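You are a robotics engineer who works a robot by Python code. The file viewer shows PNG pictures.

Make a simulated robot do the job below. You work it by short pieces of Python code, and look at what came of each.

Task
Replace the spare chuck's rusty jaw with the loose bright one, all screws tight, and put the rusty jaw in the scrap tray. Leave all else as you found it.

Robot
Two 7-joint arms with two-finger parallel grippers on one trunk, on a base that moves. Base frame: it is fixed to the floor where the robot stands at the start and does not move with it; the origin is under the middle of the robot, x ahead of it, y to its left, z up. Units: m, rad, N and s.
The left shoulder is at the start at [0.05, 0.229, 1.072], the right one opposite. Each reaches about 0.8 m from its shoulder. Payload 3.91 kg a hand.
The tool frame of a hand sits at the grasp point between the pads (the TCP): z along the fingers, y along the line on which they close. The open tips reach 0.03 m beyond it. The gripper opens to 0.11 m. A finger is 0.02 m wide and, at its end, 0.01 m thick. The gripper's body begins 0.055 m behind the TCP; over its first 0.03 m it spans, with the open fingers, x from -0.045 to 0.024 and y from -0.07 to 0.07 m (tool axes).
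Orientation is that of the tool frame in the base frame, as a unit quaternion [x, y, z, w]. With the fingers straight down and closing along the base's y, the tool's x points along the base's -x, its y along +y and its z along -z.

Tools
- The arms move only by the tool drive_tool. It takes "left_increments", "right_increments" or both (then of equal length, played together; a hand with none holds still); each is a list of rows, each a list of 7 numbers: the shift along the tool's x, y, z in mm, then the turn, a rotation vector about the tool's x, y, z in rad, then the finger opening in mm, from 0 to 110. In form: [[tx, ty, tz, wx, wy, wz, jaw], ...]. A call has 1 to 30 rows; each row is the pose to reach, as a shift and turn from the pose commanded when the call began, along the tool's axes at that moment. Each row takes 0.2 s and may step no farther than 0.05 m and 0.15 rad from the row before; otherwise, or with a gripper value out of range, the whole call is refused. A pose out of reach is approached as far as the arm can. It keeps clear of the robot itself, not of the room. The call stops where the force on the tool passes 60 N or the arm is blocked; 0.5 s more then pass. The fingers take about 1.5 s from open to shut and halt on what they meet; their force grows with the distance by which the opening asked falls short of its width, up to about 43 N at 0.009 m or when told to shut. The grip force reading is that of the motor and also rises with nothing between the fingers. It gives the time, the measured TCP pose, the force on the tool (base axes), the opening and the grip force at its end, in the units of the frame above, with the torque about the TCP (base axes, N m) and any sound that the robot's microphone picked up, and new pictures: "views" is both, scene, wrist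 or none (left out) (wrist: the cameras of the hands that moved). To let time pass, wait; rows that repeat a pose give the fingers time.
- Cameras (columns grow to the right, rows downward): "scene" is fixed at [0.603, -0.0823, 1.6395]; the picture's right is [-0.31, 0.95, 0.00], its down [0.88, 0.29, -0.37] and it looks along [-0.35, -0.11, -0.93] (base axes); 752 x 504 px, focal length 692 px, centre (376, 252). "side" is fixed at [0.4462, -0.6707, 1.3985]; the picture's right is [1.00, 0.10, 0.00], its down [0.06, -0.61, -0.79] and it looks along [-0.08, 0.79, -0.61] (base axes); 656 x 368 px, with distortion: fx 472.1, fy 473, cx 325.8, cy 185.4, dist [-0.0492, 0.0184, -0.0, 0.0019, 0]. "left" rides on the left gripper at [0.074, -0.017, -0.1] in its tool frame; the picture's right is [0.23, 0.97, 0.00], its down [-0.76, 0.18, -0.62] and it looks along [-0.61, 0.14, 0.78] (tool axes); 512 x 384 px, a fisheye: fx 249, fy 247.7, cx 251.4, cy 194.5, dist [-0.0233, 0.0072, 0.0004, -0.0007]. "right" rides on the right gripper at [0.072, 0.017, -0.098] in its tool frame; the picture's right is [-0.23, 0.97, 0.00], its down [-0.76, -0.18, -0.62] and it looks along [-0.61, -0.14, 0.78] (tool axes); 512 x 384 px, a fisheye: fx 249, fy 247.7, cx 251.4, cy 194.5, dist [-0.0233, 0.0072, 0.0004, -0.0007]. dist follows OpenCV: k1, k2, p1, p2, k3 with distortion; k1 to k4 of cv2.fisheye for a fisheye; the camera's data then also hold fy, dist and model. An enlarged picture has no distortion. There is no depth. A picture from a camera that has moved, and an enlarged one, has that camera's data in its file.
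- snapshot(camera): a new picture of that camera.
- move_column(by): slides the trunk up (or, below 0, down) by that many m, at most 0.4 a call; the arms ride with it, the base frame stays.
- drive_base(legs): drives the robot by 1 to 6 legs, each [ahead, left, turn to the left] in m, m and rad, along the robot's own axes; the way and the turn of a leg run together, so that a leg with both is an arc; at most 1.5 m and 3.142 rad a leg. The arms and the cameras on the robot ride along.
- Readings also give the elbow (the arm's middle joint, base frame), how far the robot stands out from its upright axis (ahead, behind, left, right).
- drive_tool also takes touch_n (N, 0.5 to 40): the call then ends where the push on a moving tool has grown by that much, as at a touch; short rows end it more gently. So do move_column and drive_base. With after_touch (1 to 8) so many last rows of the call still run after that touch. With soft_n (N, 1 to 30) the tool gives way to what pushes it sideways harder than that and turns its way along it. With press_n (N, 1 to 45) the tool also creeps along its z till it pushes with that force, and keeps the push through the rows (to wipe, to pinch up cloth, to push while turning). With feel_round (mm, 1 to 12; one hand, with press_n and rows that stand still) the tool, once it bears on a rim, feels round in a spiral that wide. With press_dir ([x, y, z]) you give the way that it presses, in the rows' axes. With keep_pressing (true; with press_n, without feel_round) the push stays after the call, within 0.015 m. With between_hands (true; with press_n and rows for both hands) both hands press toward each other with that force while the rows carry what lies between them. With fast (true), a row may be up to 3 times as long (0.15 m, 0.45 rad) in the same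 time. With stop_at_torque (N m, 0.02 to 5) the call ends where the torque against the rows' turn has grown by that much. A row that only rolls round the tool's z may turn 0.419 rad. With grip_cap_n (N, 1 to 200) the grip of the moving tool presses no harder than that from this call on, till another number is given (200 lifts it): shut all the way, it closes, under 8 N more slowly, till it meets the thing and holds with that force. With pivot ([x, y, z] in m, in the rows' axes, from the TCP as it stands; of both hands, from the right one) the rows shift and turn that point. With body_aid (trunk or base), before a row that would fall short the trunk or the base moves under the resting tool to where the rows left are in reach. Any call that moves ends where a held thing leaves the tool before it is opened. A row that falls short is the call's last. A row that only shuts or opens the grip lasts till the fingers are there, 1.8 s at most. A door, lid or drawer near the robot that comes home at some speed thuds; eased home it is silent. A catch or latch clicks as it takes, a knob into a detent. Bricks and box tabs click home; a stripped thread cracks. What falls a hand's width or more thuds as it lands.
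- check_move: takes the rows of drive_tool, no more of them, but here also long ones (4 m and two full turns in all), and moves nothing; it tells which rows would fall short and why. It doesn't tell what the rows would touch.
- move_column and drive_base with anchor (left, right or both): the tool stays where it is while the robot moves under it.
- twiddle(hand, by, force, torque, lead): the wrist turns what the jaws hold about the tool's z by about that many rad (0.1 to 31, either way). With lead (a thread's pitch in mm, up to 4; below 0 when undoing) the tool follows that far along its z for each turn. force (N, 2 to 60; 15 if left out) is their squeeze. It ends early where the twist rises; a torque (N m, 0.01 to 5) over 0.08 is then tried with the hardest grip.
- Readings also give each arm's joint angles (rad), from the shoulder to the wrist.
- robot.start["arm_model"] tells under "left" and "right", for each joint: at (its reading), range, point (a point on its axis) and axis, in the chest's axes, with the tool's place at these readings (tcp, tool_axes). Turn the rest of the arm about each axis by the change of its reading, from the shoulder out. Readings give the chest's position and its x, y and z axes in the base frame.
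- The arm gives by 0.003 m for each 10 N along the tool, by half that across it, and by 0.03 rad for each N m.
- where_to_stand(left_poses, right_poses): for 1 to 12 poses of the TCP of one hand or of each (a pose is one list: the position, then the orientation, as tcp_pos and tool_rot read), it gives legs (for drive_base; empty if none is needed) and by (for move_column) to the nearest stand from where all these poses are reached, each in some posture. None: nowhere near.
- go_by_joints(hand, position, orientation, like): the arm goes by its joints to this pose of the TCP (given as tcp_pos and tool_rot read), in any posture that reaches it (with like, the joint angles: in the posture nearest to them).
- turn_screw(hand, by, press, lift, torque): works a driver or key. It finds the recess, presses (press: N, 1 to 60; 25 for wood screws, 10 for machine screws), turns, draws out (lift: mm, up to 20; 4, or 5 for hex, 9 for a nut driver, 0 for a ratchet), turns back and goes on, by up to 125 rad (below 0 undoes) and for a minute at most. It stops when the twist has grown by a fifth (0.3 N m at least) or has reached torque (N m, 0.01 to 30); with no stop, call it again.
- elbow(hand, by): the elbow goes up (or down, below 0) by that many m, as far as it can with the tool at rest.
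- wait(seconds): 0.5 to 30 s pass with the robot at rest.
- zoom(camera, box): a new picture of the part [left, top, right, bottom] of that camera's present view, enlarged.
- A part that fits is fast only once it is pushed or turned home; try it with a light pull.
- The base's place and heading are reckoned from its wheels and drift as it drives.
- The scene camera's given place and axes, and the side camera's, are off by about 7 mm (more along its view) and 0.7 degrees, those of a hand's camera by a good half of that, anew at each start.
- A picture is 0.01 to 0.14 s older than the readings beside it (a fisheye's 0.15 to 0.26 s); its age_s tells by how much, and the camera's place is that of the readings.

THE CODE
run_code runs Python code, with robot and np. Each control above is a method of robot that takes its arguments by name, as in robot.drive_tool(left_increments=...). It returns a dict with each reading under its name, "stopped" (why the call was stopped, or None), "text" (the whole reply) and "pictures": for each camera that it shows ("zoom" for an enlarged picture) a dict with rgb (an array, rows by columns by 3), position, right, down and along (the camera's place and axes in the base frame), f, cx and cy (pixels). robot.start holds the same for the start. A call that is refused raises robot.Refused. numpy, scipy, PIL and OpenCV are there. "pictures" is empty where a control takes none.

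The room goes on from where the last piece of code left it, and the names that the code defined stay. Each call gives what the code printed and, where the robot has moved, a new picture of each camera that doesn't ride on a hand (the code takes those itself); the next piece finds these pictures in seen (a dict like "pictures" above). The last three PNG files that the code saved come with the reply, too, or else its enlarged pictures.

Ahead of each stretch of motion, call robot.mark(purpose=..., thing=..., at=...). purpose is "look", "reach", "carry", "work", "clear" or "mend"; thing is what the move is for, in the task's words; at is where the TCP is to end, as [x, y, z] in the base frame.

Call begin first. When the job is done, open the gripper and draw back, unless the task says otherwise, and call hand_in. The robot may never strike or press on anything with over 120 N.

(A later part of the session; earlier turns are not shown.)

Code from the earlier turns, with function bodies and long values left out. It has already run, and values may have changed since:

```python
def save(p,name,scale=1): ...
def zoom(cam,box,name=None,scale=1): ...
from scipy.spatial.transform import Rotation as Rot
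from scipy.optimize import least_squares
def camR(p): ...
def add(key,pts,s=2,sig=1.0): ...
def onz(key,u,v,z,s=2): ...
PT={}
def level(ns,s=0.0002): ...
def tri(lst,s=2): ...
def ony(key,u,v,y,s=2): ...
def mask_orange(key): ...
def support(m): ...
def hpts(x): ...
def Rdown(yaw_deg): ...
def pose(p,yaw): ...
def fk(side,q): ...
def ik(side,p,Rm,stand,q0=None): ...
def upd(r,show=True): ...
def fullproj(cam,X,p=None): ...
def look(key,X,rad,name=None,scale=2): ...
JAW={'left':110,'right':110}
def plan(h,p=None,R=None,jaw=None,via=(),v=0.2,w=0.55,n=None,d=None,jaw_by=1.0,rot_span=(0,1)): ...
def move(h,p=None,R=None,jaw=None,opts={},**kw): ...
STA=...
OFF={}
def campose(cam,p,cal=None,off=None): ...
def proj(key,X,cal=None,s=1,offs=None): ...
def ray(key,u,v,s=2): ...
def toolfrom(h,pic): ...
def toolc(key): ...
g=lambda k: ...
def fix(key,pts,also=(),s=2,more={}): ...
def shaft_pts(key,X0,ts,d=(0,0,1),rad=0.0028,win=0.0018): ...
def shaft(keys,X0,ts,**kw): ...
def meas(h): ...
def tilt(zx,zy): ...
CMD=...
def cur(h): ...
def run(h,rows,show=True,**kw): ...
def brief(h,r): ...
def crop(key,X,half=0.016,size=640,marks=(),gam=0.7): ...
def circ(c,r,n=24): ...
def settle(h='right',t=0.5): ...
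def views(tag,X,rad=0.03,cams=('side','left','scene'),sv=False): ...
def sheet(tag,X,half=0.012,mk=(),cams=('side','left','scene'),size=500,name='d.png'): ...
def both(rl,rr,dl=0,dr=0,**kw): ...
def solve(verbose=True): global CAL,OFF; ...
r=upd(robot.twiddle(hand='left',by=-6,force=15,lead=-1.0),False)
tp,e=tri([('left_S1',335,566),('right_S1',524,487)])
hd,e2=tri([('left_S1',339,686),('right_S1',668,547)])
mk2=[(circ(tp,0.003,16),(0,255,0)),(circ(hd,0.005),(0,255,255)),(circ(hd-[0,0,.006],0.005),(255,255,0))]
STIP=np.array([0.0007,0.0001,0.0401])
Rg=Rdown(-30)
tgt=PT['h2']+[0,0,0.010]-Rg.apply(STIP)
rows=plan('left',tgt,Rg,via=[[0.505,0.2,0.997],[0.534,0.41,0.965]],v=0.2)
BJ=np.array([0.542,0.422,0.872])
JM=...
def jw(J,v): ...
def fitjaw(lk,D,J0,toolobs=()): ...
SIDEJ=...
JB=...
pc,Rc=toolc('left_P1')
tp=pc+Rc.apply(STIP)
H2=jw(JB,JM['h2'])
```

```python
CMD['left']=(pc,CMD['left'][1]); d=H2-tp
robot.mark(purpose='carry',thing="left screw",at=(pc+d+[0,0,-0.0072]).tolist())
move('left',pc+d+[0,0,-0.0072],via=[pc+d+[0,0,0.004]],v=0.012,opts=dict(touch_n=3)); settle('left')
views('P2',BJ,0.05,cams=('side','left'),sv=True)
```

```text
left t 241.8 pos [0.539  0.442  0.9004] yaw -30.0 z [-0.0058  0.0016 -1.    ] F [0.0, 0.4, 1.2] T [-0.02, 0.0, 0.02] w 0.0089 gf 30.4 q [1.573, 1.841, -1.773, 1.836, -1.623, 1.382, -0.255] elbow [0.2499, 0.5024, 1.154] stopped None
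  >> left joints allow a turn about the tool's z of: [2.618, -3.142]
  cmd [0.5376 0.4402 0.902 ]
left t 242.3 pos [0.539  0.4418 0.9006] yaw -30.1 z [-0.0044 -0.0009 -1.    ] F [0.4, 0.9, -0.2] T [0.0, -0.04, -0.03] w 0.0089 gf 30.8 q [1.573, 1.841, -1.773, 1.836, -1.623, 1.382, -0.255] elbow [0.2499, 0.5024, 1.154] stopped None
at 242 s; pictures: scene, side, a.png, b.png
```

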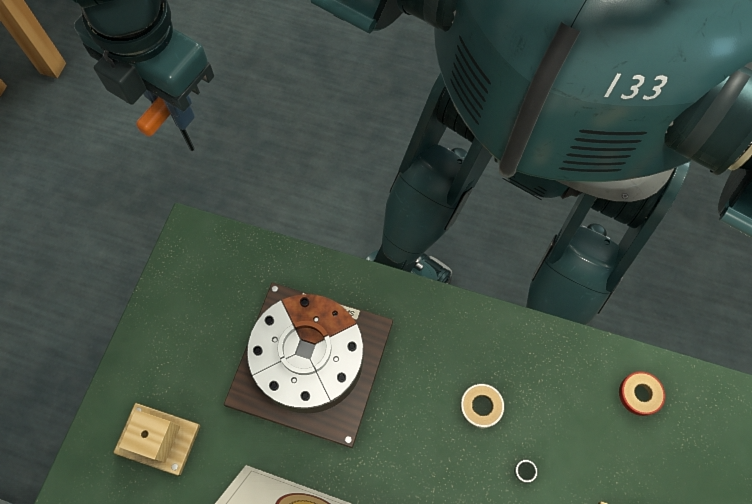

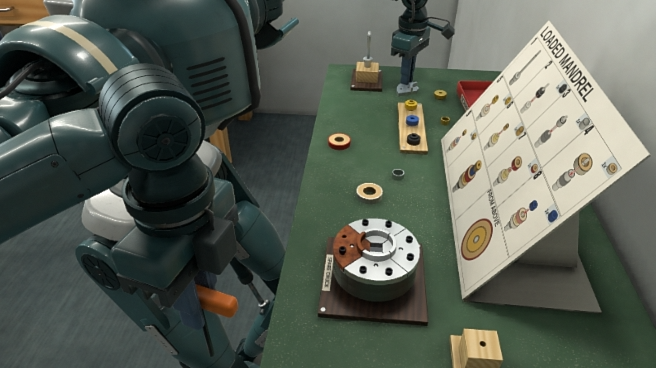

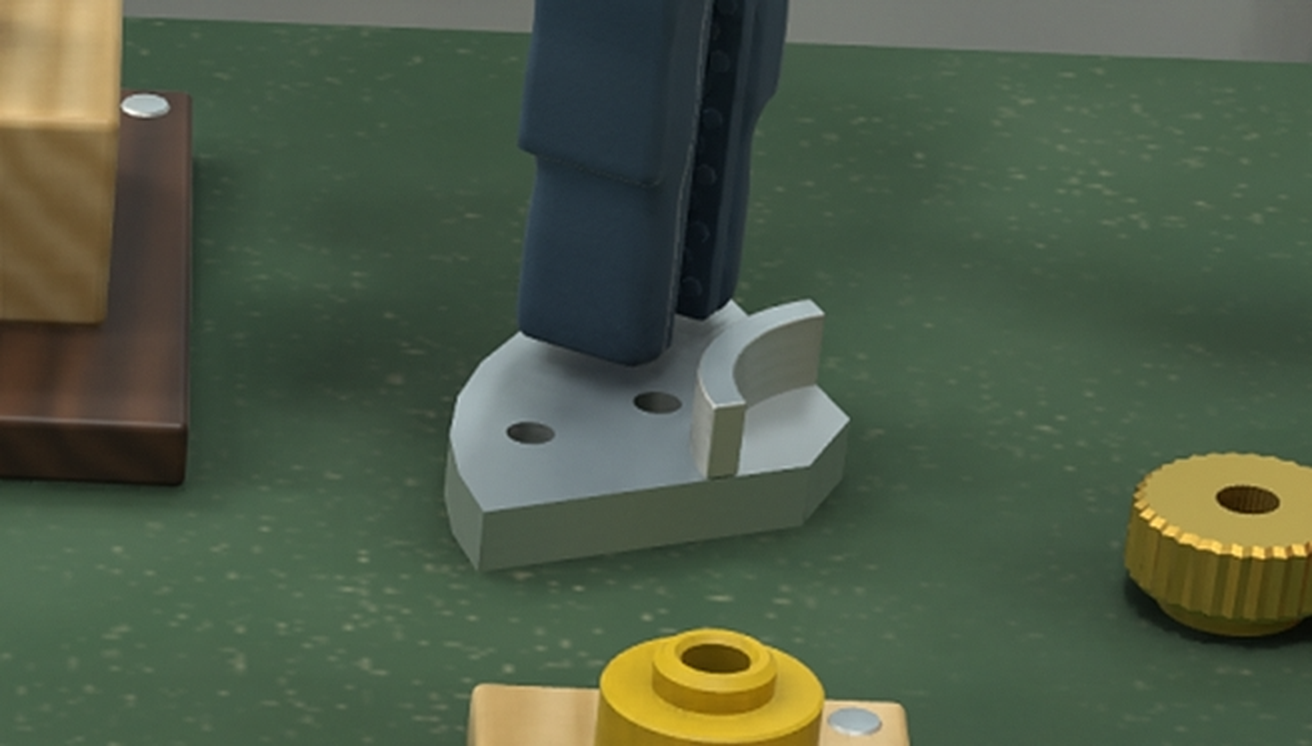

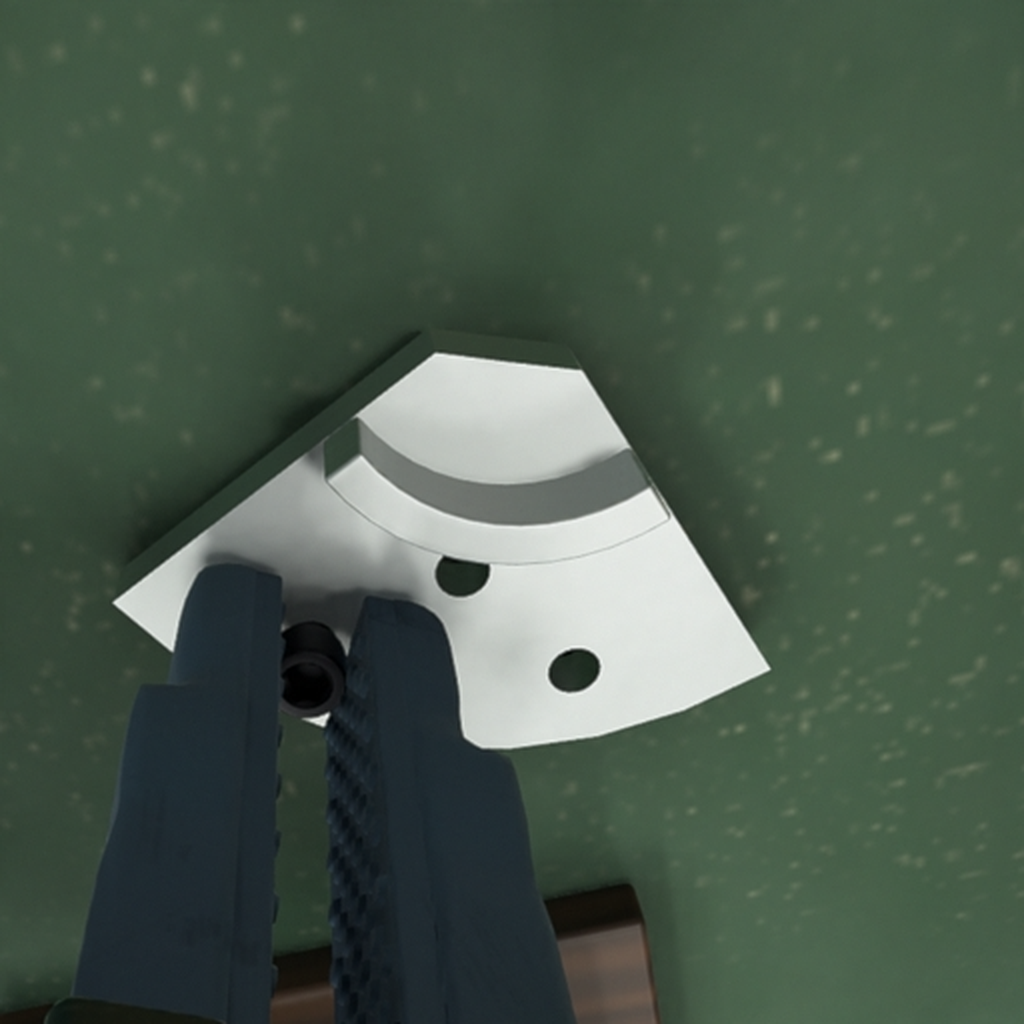

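```python
p=cur('left')[0]
robot.mark(purpose='clear',thing="left screw",at=(p+[0,0,0.025]).tolist())
run('left',[[0,0,0,0,0,0,18]])
tgt=PT['A2']+[0,0,0.008+0.03]
rows=plan('left',tgt,Rdown(-110),via=[p+[0,0,0.025],[0.532,0.40,0.965],[0.50,0.2,0.997],[0.425,-0.195,0.997]],v=0.18,rot_span=(0.15,0.95))
print(len(rows),np.array(rows)[:3].round(1),robot.check_move(left_increments=rows)['text'])
robot.mark(purpose='reach',thing="rusty jaw's right screw",at=[0.4209,-0.2208,0.9625])
run('left',rows); settle('left')
views('A8',PT['A']+[0.008,0.012,0.003],0.04,cams=('side','left'),sv=True); look('side_BJ2',BJ,0.05,'c.png')
```

```text
left t 242.9 pos [0.539  0.4418 0.9006] yaw -30.1 z [-0.0044 -0.0009 -1.    ] F [-0.5, 0.1, 0.0] T [-0.01, -0.02, -0.03] w 0.0175 gf 0.1 q [1.573, 1.841, -1.773, 1.836, -1.623, 1.382, -0.255] elbow [0.2499, 0.5024, 1.154] stopped None
  >> left joints allow a turn about the tool's z of: [2.618, -3.142]
  cmd [0.5376 0.4402 0.902 ]
21 [[  0.    0.   -7.2  -0.   -0.    0.   18. ]
 [  0.    0.1 -26.4  -0.   -0.    0.   18. ]
 [  8.1  19.8 -52.9  -0.   -0.    0.   18. ]] every row is in reach
left t 247.6 pos [ 0.4228 -0.2179  0.9777] yaw -109.7 z [-0.0016 -0.0012 -1.    ] F [-0.9, 0.3, 0.6] T [0.02, 0.01, -0.02] w 0.0175 gf 0.1 q [1.632, -0.075, -1.587, 1.611, -1.51, 1.548, 0.04] elbow [0.5142, 0.0684, 1.1712] stopped None
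  >> left joints allow a turn about the tool's z of: [2.967, -2.967]
  cmd [ 0.4209 -0.2208  0.977 ]
left t 248.1 pos [ 0.423  -0.2178  0.9774] yaw -109.7 z [-0.0005 -0.0028 -1.    ] F [-0.5, 0.2, -0.5] T [0.01, 0.0, 0.01] w 0.0175 gf 0.0 q [1.632, -0.075, -1.587, 1.613, -1.511, 1.546, 0.04] elbow [0.5142, 0.0684, 1.1712] stopped None
at 248 s; pictures: scene, side, a.png, b.png, c.png
```

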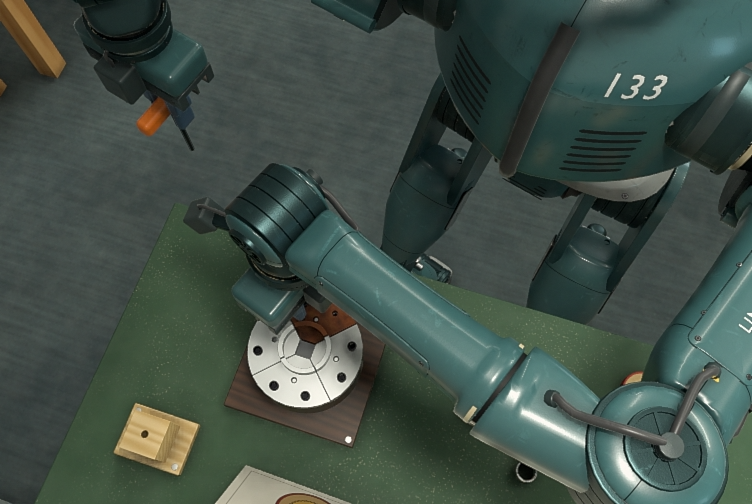

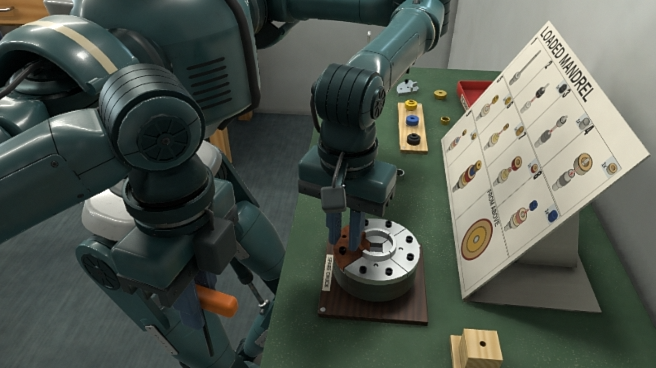

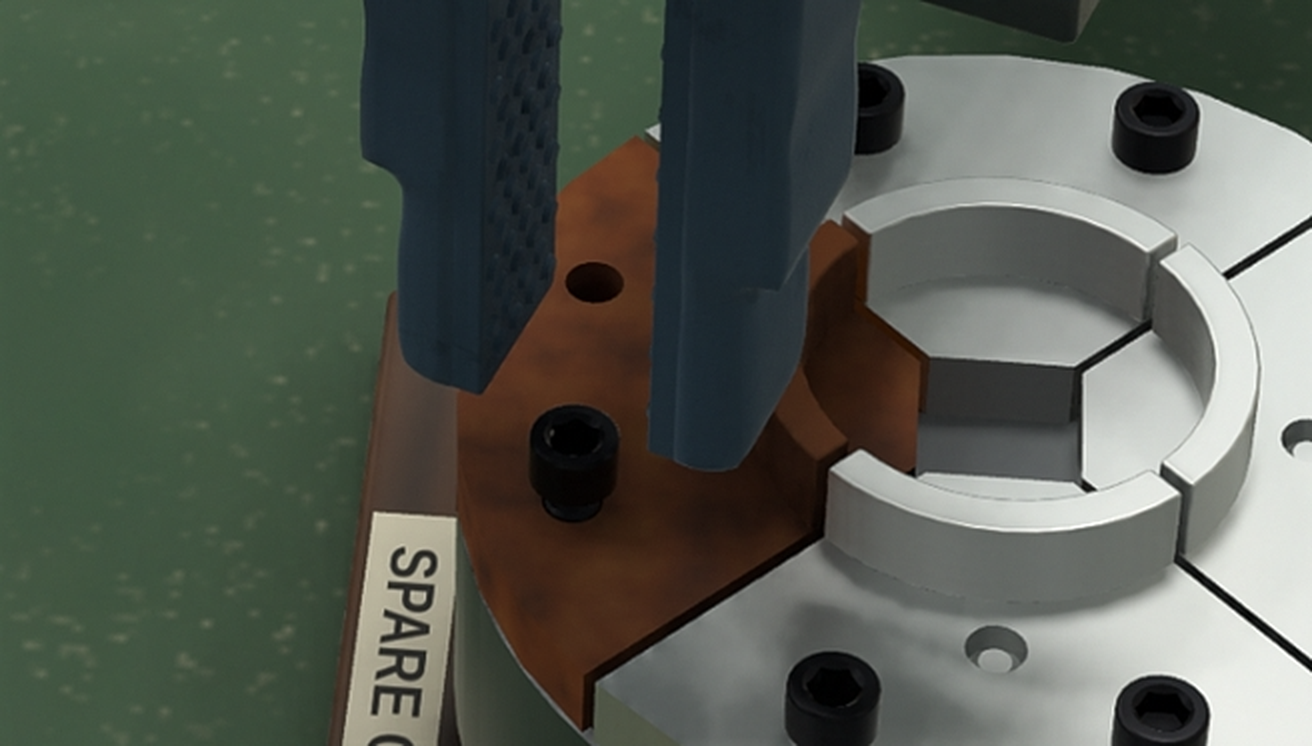

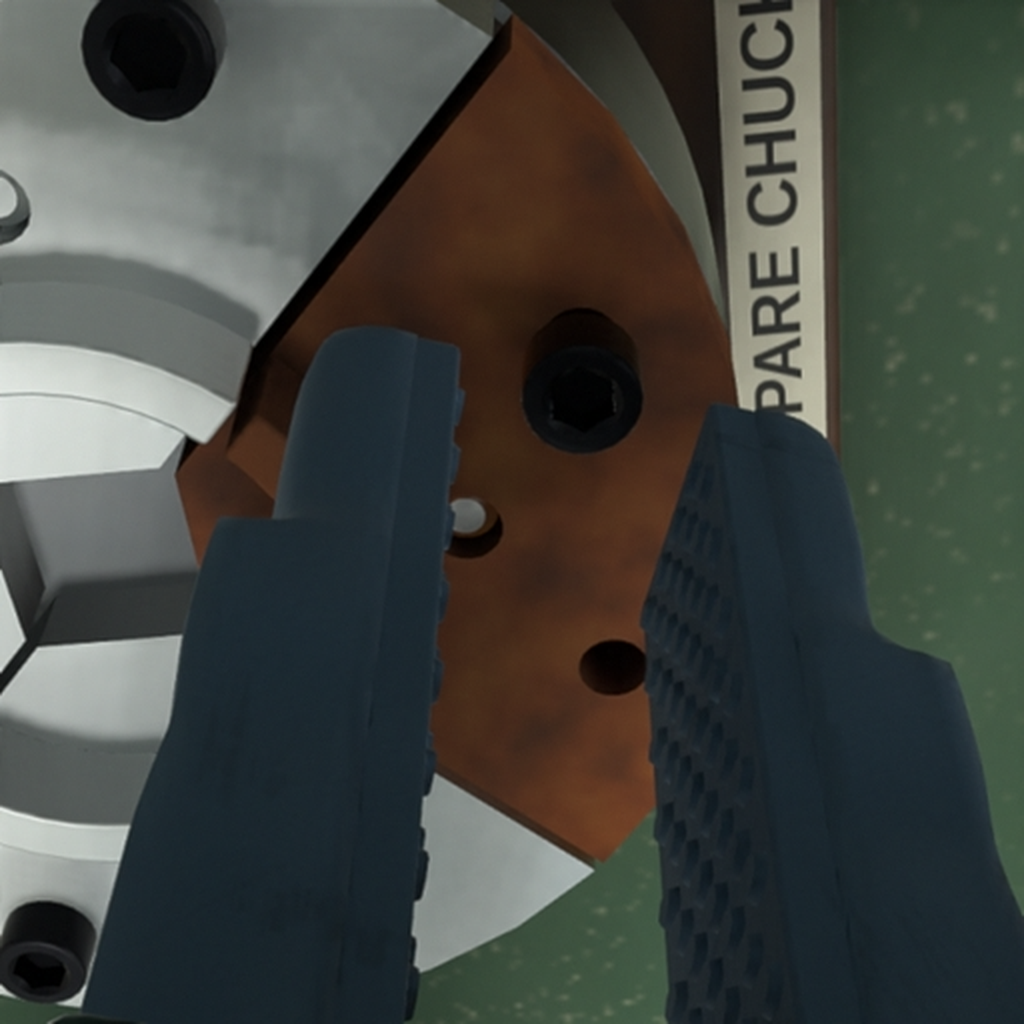

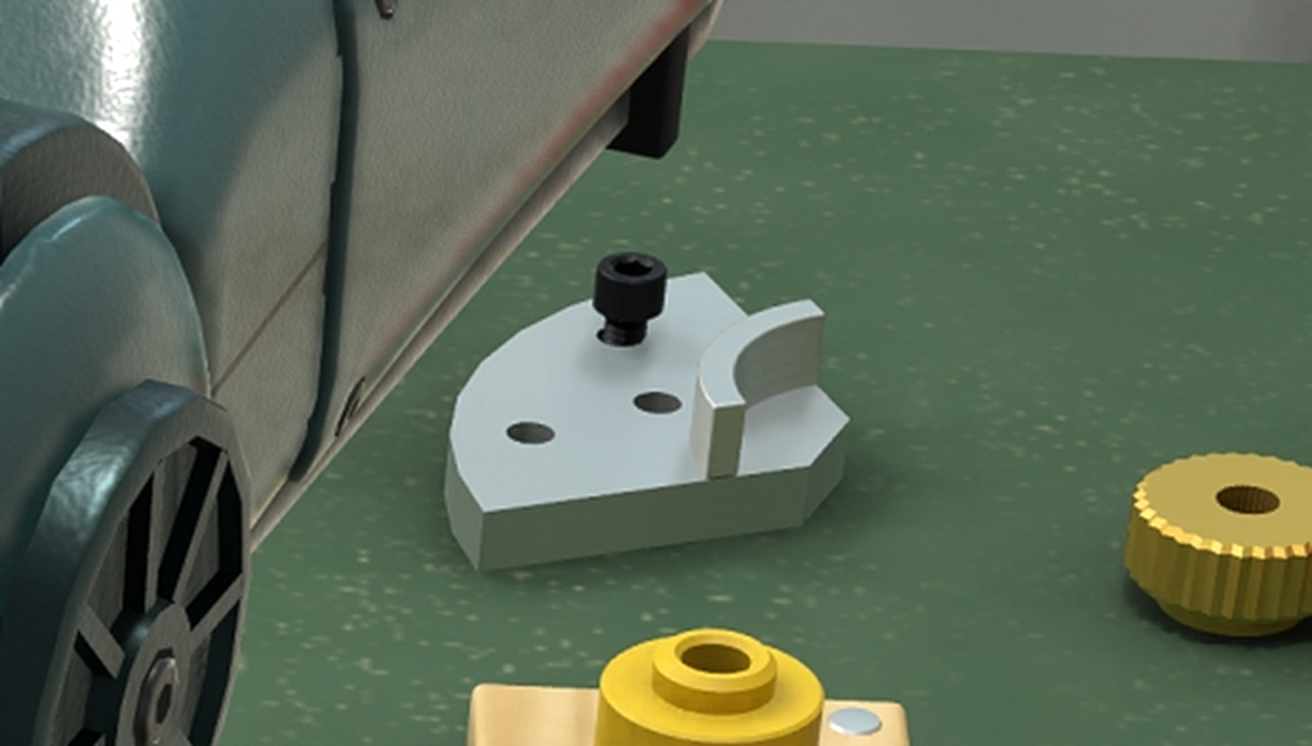

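```python
fix('left_A8',dict(A2=(582,400),npo=(595,870),nmo=(494,39),sqpp=(37,646),rmo=(235,405),rmi=(203,444),H=(148,54),C=(40,974)))
pc,Rc=toolc('left_A8'); tc=pc+Rc.apply([0,0,0.03])
f1=tri([('left_A8',461,348),('side_A8',648,451)]); f2=tri([('left_A8',711,404),('side_A8',482,395)]); tc2=(f1[0]+f2[0])/2-Rc.apply([0.01,0,0]); print(tc,f1,f2,tc2)
assert np.linalg.norm(tc-tc2)<0.0012
CMD['left']=((tc+tc2)/2+[0,0,0.03],CMD['left'][1])
move('left',[0.4209,-0.2209,0.9328+0.03],jaw=18,v=0.03,opts=dict(touch_n=5))
robot.mark(purpose='work',thing="rusty jaw's right screw",at=[0.4209,-0.2209,0.965])
r=upd(robot.twiddle(hand='left',by=-6,force=15,lead=-1.0),False); brief('left',r)
assert 'come off' in r['stopped']
CMD['left']=meas('left'); JAW['left']=0
robot.mark(purpose='carry',thing="right screw",at=[0.5247,0.4085,0.902])
move('left',d=(0,0,0.03),v=0.04,opts=dict(grip_cap_n=30)); settle('left')
views('S2',PT['A']+[0.008,0.012,0.018],0.04,cams=('side','left','right'),sv=True)
```

```text
fix left_A8 [ 0.0051  0.0004  0.0018 -0.0193  0.01    0.1027] res [-13.2  11.2 -39.1  12.9   3.4   8.5 -34.1 -10.  -12.7  -2.9 -15.2  -3.9   4.4  -7.2 117.9  -8.2]
[ 0.421  -0.2195  0.9474] (array([ 0.4284, -0.2322,  0.9495]), array([0.65, 0.65])) (array([ 0.4108, -0.2303,  0.9545]), array([0.7, 0.7])) [ 0.422  -0.2215  0.9517]
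Traceback (most recent call last):
  File "code52", line 5, in <module>
    assert np.linalg.norm(tc-tc2)<0.0012
           ^^^^^^^^^^^^^^^^^^^^^^^^^^^^^
AssertionError
at 248 s; pictures: none, as the robot has not moved
```

```python
fix('left_A8',dict(A2=(582,400),npo=(595,870),nmo=(494,39),sqpp=(37,646),rmo=(235,405),rmi=(203,444),H=(148,54),D=(40,974)))
pc,Rc=toolc('left_A8'); tc=pc+Rc.apply([0,0,0.03])
f1=tri([('left_A8',461,348),('side_A8',648,451)]); f2=tri([('left_A8',711,404),('side_A8',482,395)]); tc2=(f1[0]+f2[0])/2-Rc.apply([0.01,0,0]); print(tc,f1,f2,tc2)
assert np.linalg.norm(tc-tc2)<0.0012
CMD['left']=((tc+tc2)/2+[0,0,0.03],CMD['left'][1])
move('left',[0.4209,-0.2209,0.9328+0.03],jaw=18,v=0.03,opts=dict(touch_n=5))
robot.mark(purpose='work',thing="rusty jaw's right screw",at=[0.4209,-0.2209,0.965])
r=upd(robot.twiddle(hand='left',by=-6,force=15,lead=-1.0),False); brief('left',r)
assert 'come off' in r['stopped']
CMD['left']=meas('left'); JAW['left']=0
robot.mark(purpose='carry',thing="right screw",at=[0.5247,0.4085,0.902])
move('left',d=(0,0,0.03),v=0.04,opts=dict(grip_cap_n=30)); settle('left')
views('S2',PT['A']+[0.008,0.012,0.018],0.04,cams=('side','left','right'),sv=True)
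```

```text
fix left_A8 [-0.0014 -0.0002  0.001  -0.0006 -0.0003  0.0007] res [-0.6 -0.6  0.3  0.4 -0.1 -1.3 -2.   0.   0.4  0.6  0.4  0.8  0.8  0.7  0.8 -0.7]
[ 0.4232 -0.2181  0.948 ] (array([ 0.4289, -0.2306,  0.948 ]), array([0.09, 0.09])) (array([ 0.411 , -0.2242,  0.9481]), array([0.06, 0.06])) [ 0.4233 -0.218   0.948 ]
left t 249.3 pos [ 0.4219 -0.22    0.9713] yaw -110.0 z [ 0.0028 -0.0005 -1.    ] F [0.4, 1.1, 0.5] T [0.0, -0.05, 0.01] w 0.0175 gf 0.0 q [1.621, -0.08, -1.599, 1.609, -1.524, 1.536, 0.04] elbow [0.5151, 0.0652, 1.1704] stopped stopped in row 3 (left hand): the force on the tool changed by as much as was asked; the commanded pose now lies on the row's line, as far along as the tool got
  >> left joints allow a turn about the tool's z of: [2.967, -2.967] | stopped in row 3 (left hand): the force on the tool changed by as much as was asked; the commanded pose now lies on the row's line, as far along as the tool got
  cmd [ 0.4219 -0.22    0.9713]
left t 250.6 pos [ 0.4219 -0.22    0.9712] yaw -110.0 z [ 0.0028 -0.0005 -1.    ] F [-0.6, 0.5, -0.6] T [0.02, 0.0, 0.02] w 0.0002 gf 0.0 q [1.62, -0.08, -1.599, 1.609, -1.524, 1.536, 0.04] elbow [0.5151, 0.0652, 1.1704] stopped the jaws are shut, and hold nothing
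  >> fingers rolled: 0.0 | strokes: 0 | stopped: the jaws are shut, and hold nothing
Traceback (most recent call last):
  File "code53", line 10, in <module>
    assert 'come off' in r['stopped']
           ^^^^^^^^^^^^^^^^^^^^^^^^^^
AssertionError
at 251 s; pictures: scene, side
```

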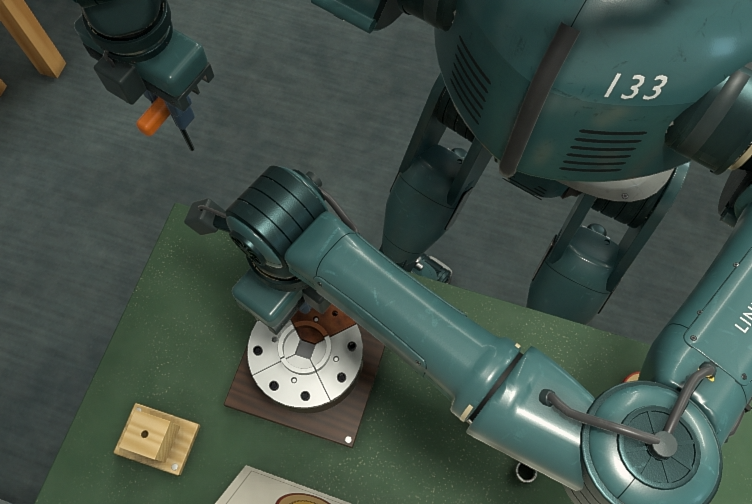

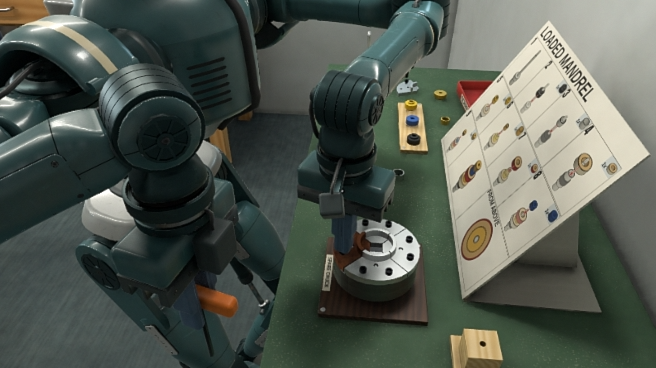

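```python
views('A9',PT['A']+[0.008,0.012,0.003],0.04,cams=('side','left'),sv=True)
```

```text
at 251 s; pictures: a.png, b.png
```

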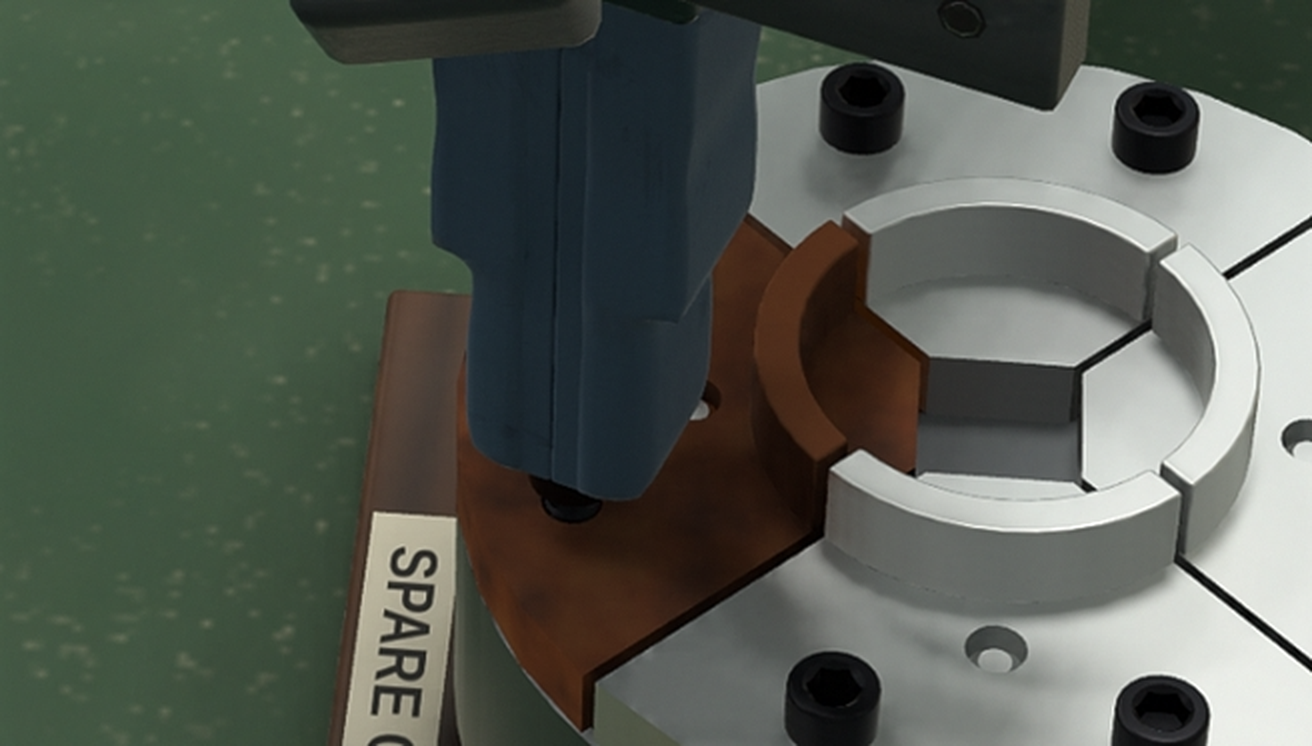

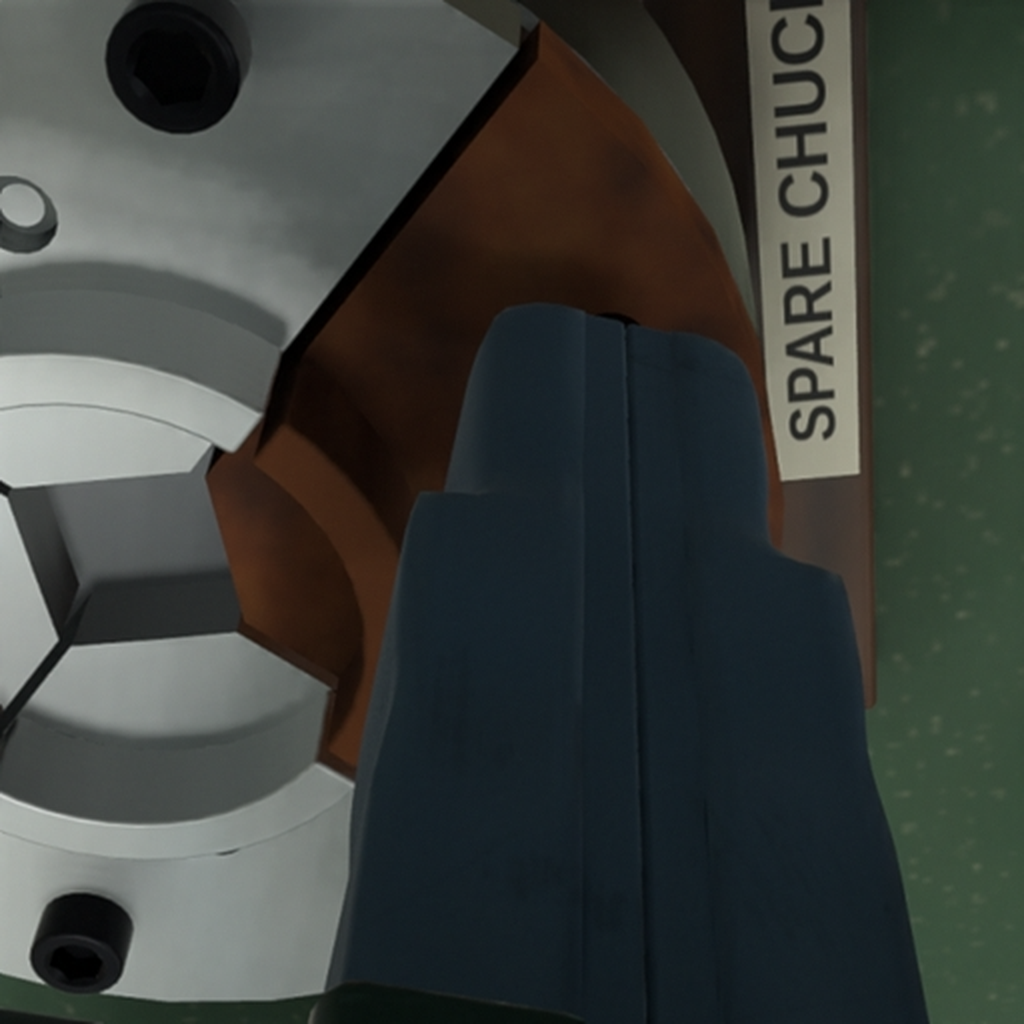

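```python
fix('left_A9',dict(nmo=(520,47),sqpp=(72,646),npi=(238,632),rmo=(263,414),rmi=(231,454),H=(173,66),D=(77,962),rpi=(314,762)))
pc,Rc=toolc('left_A9'); tc=pc+Rc.apply([0,0,0.03]); print(tc)
CMD['left']=(tc+[0,0,0.03],Rdown(-110)); JAW['left']=15
robot.mark(purpose='mend',thing="rusty jaw's right screw",at=[0.4209,-0.2209,0.9628])
r1=plan('left',[0.4209,-0.2209,tc[2]+0.03],n=3); r2=plan('left',[0.4209,-0.2209,0.9628],n=1)[0]
rows=r1+[(np.array(r1[-1])*(1-u)+np.array(r2)*u).tolist() for u in(0.3,0.7,1)]
r=run('left',rows,touch_n=5); assert not r['stopped']
robot.mark(purpose='work',thing="rusty jaw's right screw",at=[0.4209,-0.2209,0.965])
r=upd(robot.twiddle(hand='left',by=-6,force=15,lead=-1.0),False); brief('left',r)
assert 'come off' in r['stopped']
CMD['left']=meas('left'); JAW['left']=0
robot.mark(purpose='carry',thing="right screw",at=[0.5247,0.4085,0.902])
move('left',d=(0,0,0.03),v=0.04,opts=dict(grip_cap_n=30)); settle('left')
views('S2',PT['A']+[0.008,0.012,0.018],0.04,cams=('side','left','right'),sv=True)
```

```text
fix left_A9 [ 0.0004 -0.0005  0.0008 -0.0012 -0.0016  0.0014] res [-0.2 -0.5 -2.9 -0.9  0.2 -0.2 -0.   0.3  0.2 -0.4  0.1  1.1  0.8  0.4  1.8  0.1]
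[ 0.4221 -0.2196  0.9411]
left t 252.4 pos [ 0.4192 -0.2204  0.9603] yaw -110.0 z [ 0.0028 -0.0005 -1.    ] F [-0.2, 0.1, -0.1] T [-0.02, 0.0, 0.0] w 0.0148 gf 0.0 q [1.607, -0.086, -1.614, 1.609, -1.538, 1.522, 0.044] elbow [0.5201, 0.0661, 1.1643] stopped None
  >> left joints allow a turn about the tool's z of: [2.967, -2.967]
  cmd [ 0.4209 -0.2209  0.9628]
left t 258.4 pos [ 0.4195 -0.2206  0.9671] yaw 40.1 z [-0.0014  0.0038 -1.    ] F [0.2, 0.6, -1.0] T [0.02, -0.02, 0.0] w 0.0085 gf 25.3 q [1.651, -0.091, -1.637, 1.6, -1.491, 1.497, 2.653] elbow [0.5131, 0.061, 1.1767] stopped it has come off its thread and is still held
  >> fingers rolled: -2.618 | strokes: 2 | stopped: it has come off its thread and is still held
left t 259.5 pos [ 0.4202 -0.221   0.996 ] yaw 40.1 z [-0.0014  0.0038 -1.    ] F [-0.2, 0.0, -0.2] T [-0.01, 0.0, 0.0] w 0.0085 gf 30.2 q [1.698, -0.089, -1.588, 1.588, -1.443, 1.543, 2.644] elbow [0.5084, 0.0639, 1.1948] stopped None
  >> left joints allow a turn about the tool's z of: [5.585, -0.349]
  cmd [ 0.4195 -0.2206  0.9971]
left t 260.0 pos [ 0.4199 -0.221   0.9957] yaw 40.1 z [-0.0014  0.0038 -1.    ] F [-0.5, -0.5, -0.1] T [0.0, 0.02, -0.01] w 0.0085 gf 30.4 q [1.696, -0.091, -1.588, 1.588, -1.443, 1.543, 2.644] elbow [0.5084, 0.0639, 1.1948] stopped None
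at 260 s; pictures: scene, side, a.png, b.png, c.png
```

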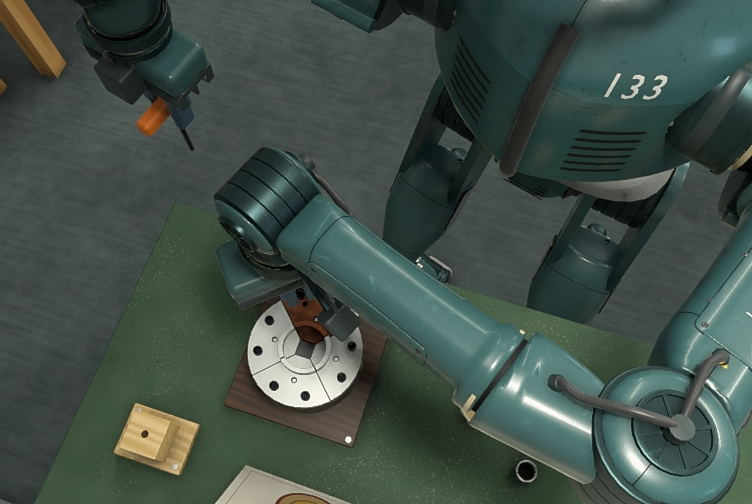

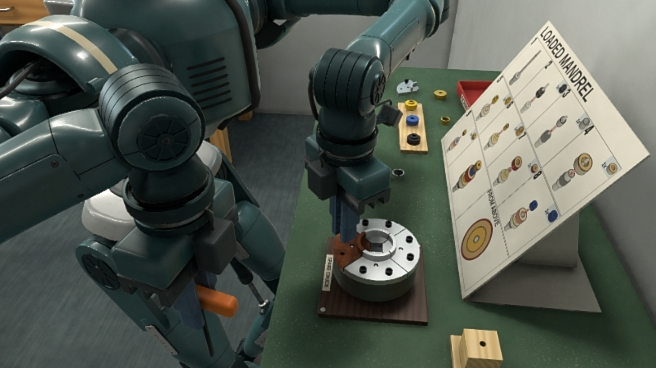

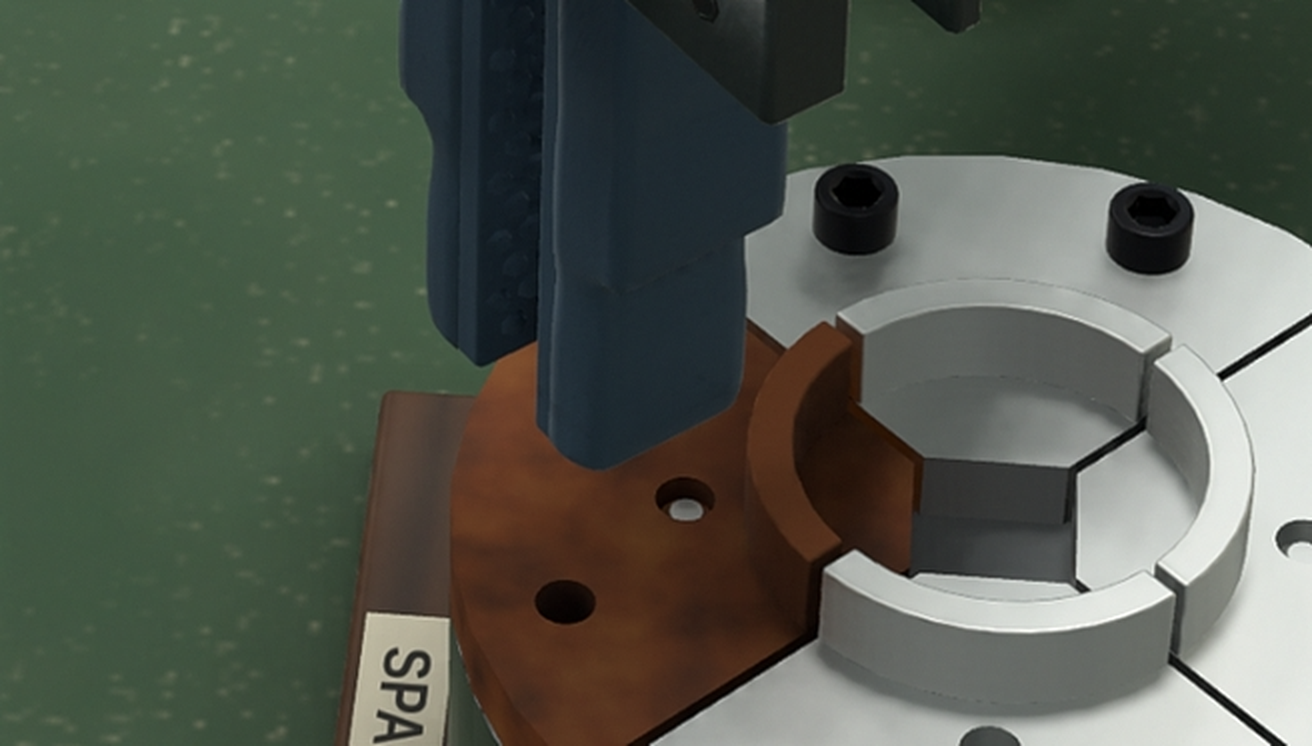

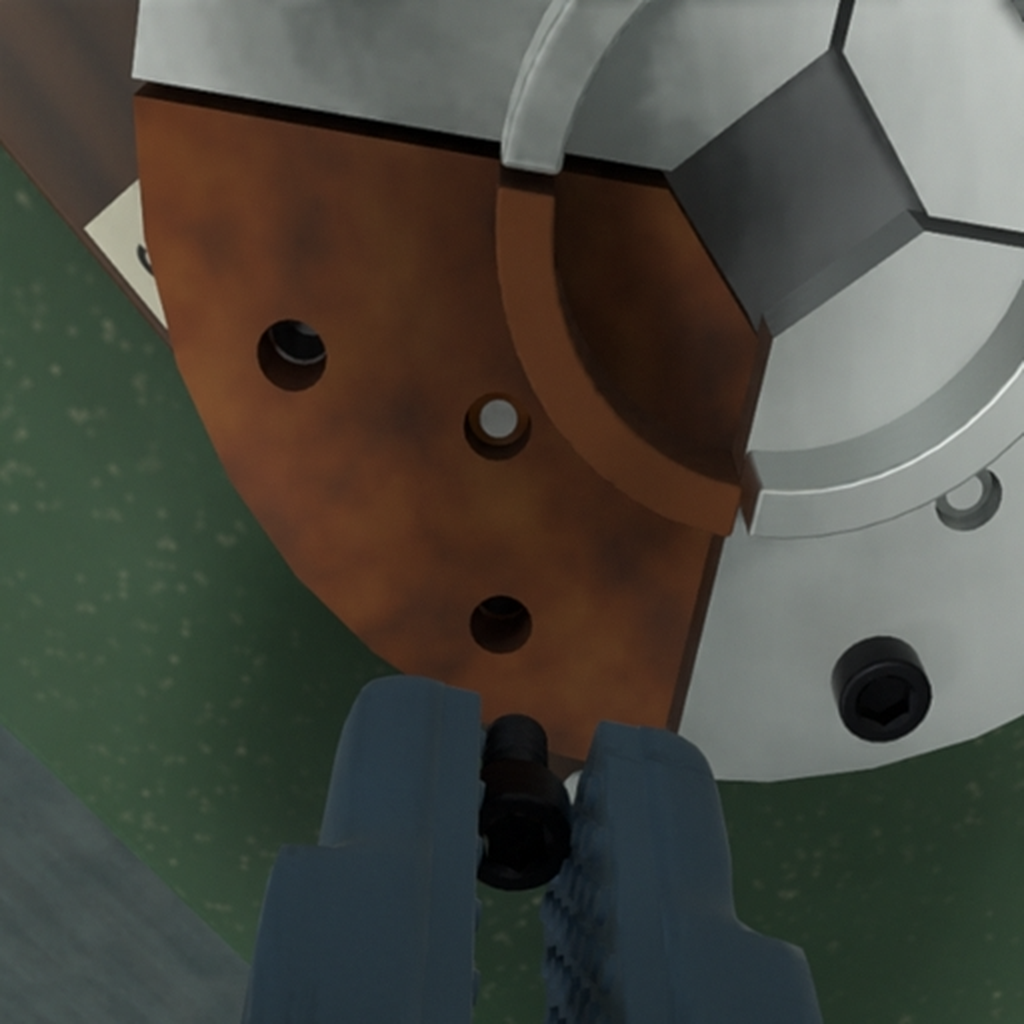

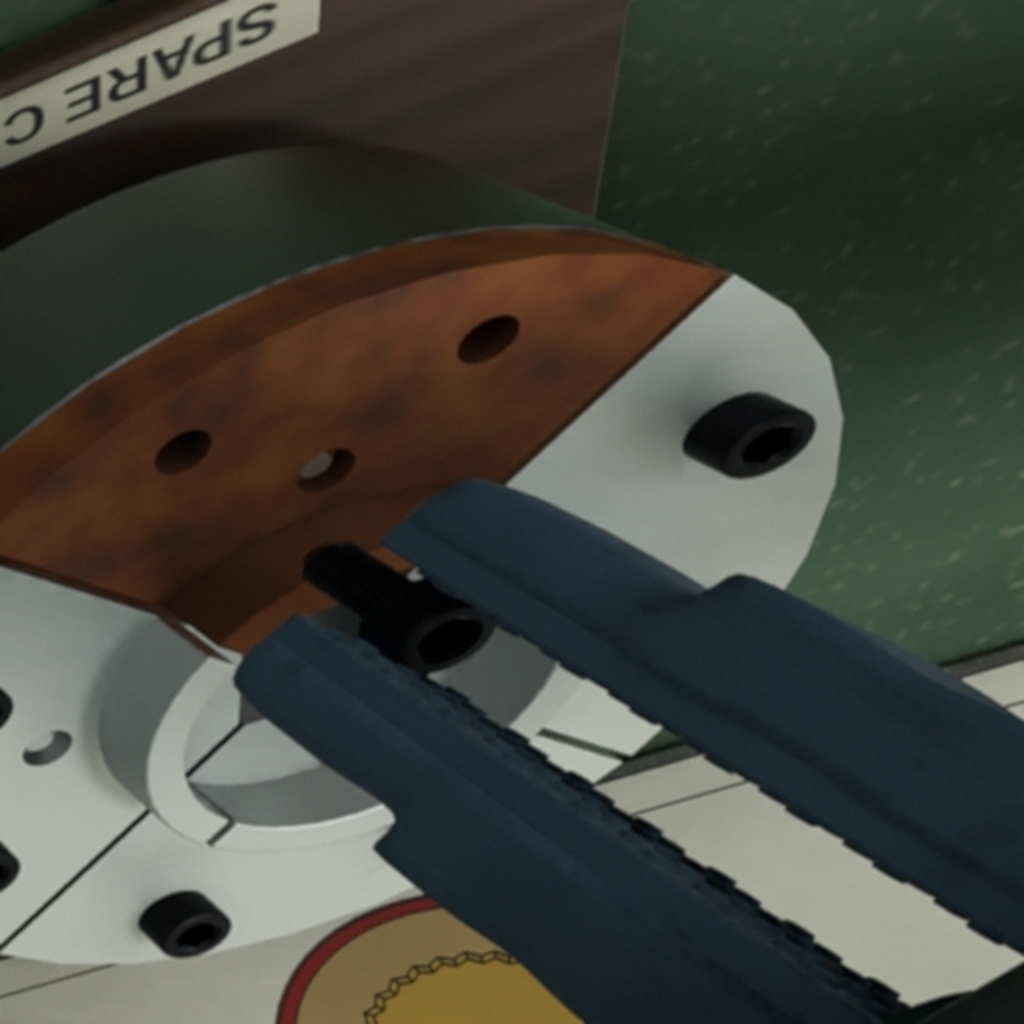

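```python
fix('left_S2',dict(npo=(131,77),npi=(673,170),rpo=(502,165),rpi=(560,174),rmo=(750,535),rmi=(761,490),H=(885,701),sqpp=(833,51),pmy=(968,499)))
fix('right_S2',dict(npo=(734,274),C=(771,444),F=(198,936),pmy=(47,748),gpp=(627,760)))
pc,Rc=toolc('left_S2')
tp,e=tri([('left_S2',517,739),('right_S2',331,565)]); hd,e2=tri([('left_S2',519,850),('right_S2',450,639)])
print(tp,e,hd,e2,'tool',Rc.inv().apply(tp-pc)*1000,Rc.inv().apply(hd-pc)*1000)
STIP=Rc.inv().apply(tp-pc); assert np.linalg.norm(STIP-[0,0,0.0403])<0.002
CMD['left']=(pc,Rdown(40.05))
Rg=Rdown(-15); H1=jw(JB,JM['h1']); tgt=H1+[0,0,0.010]-Rg.apply(STIP)
rows=plan('left',tgt,Rg,via=[[0.495,0.17,0.997],[0.521,0.38,0.965]],v=0.2)
print(len(rows),robot.check_move(left_increments=rows)['text'])
run('left',rows); settle('left')
views('P3',BJ,0.05,cams=('side','left'),sv=True)
```

```text
fix left_S2 [ 0.0023  0.0006 -0.0001 -0.0013 -0.0011  0.0021] res [ 0.9  0.4 -1.2  2.1  0.6 -0.7 -2.  -1.1 -0.   0.2  0.9 -0.1 -0.1 -0.1  0.6 -0.6  0.6 -0.1]
fix right_S2 [ 0.0012 -0.0002  0.0001  0.      0.0002 -0.0004] res [ 0.4  0.5 -0.5 -0.3 -0.9 -0.5  0.5  0.7  0.6 -0.3]
[ 0.4225 -0.2212  0.9564] [0.09 0.09] [ 0.422  -0.2215  0.9745] [0.25 0.25] tool [ 0.7442  0.3174 40.9443] [ 0.2103  0.1911 22.8084]
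18 every row is in reach
left t 264.0 pos [0.5227 0.4126 0.9218] yaw -14.8 z [-0.0015  0.0042 -1.    ] F [-0.8, 0.8, 0.4] T [0.03, -0.03, 0.01] w 0.0085 gf 30.2 q [1.574, 1.88, -1.71, 1.979, -1.63, 1.45, 0.113] elbow [0.2395, 0.5001, 1.1509] stopped None
  >> left joints allow a turn about the tool's z of: [2.967, -2.793]
  cmd [0.5241 0.409  0.92  ]
left t 264.5 pos [0.5227 0.4124 0.9221] yaw -14.8 z [-0.0015  0.0042 -1.    ] F [1.0, -0.1, -0.5] T [0.0, -0.02, 0.0] w 0.0085 gf 30.3 q [1.574, 1.88, -1.709, 1.981, -1.63, 1.45, 0.115] elbow [0.2395, 0.5001, 1.1509] stopped None
at 265 s; pictures: scene, side, a.png, b.png
```

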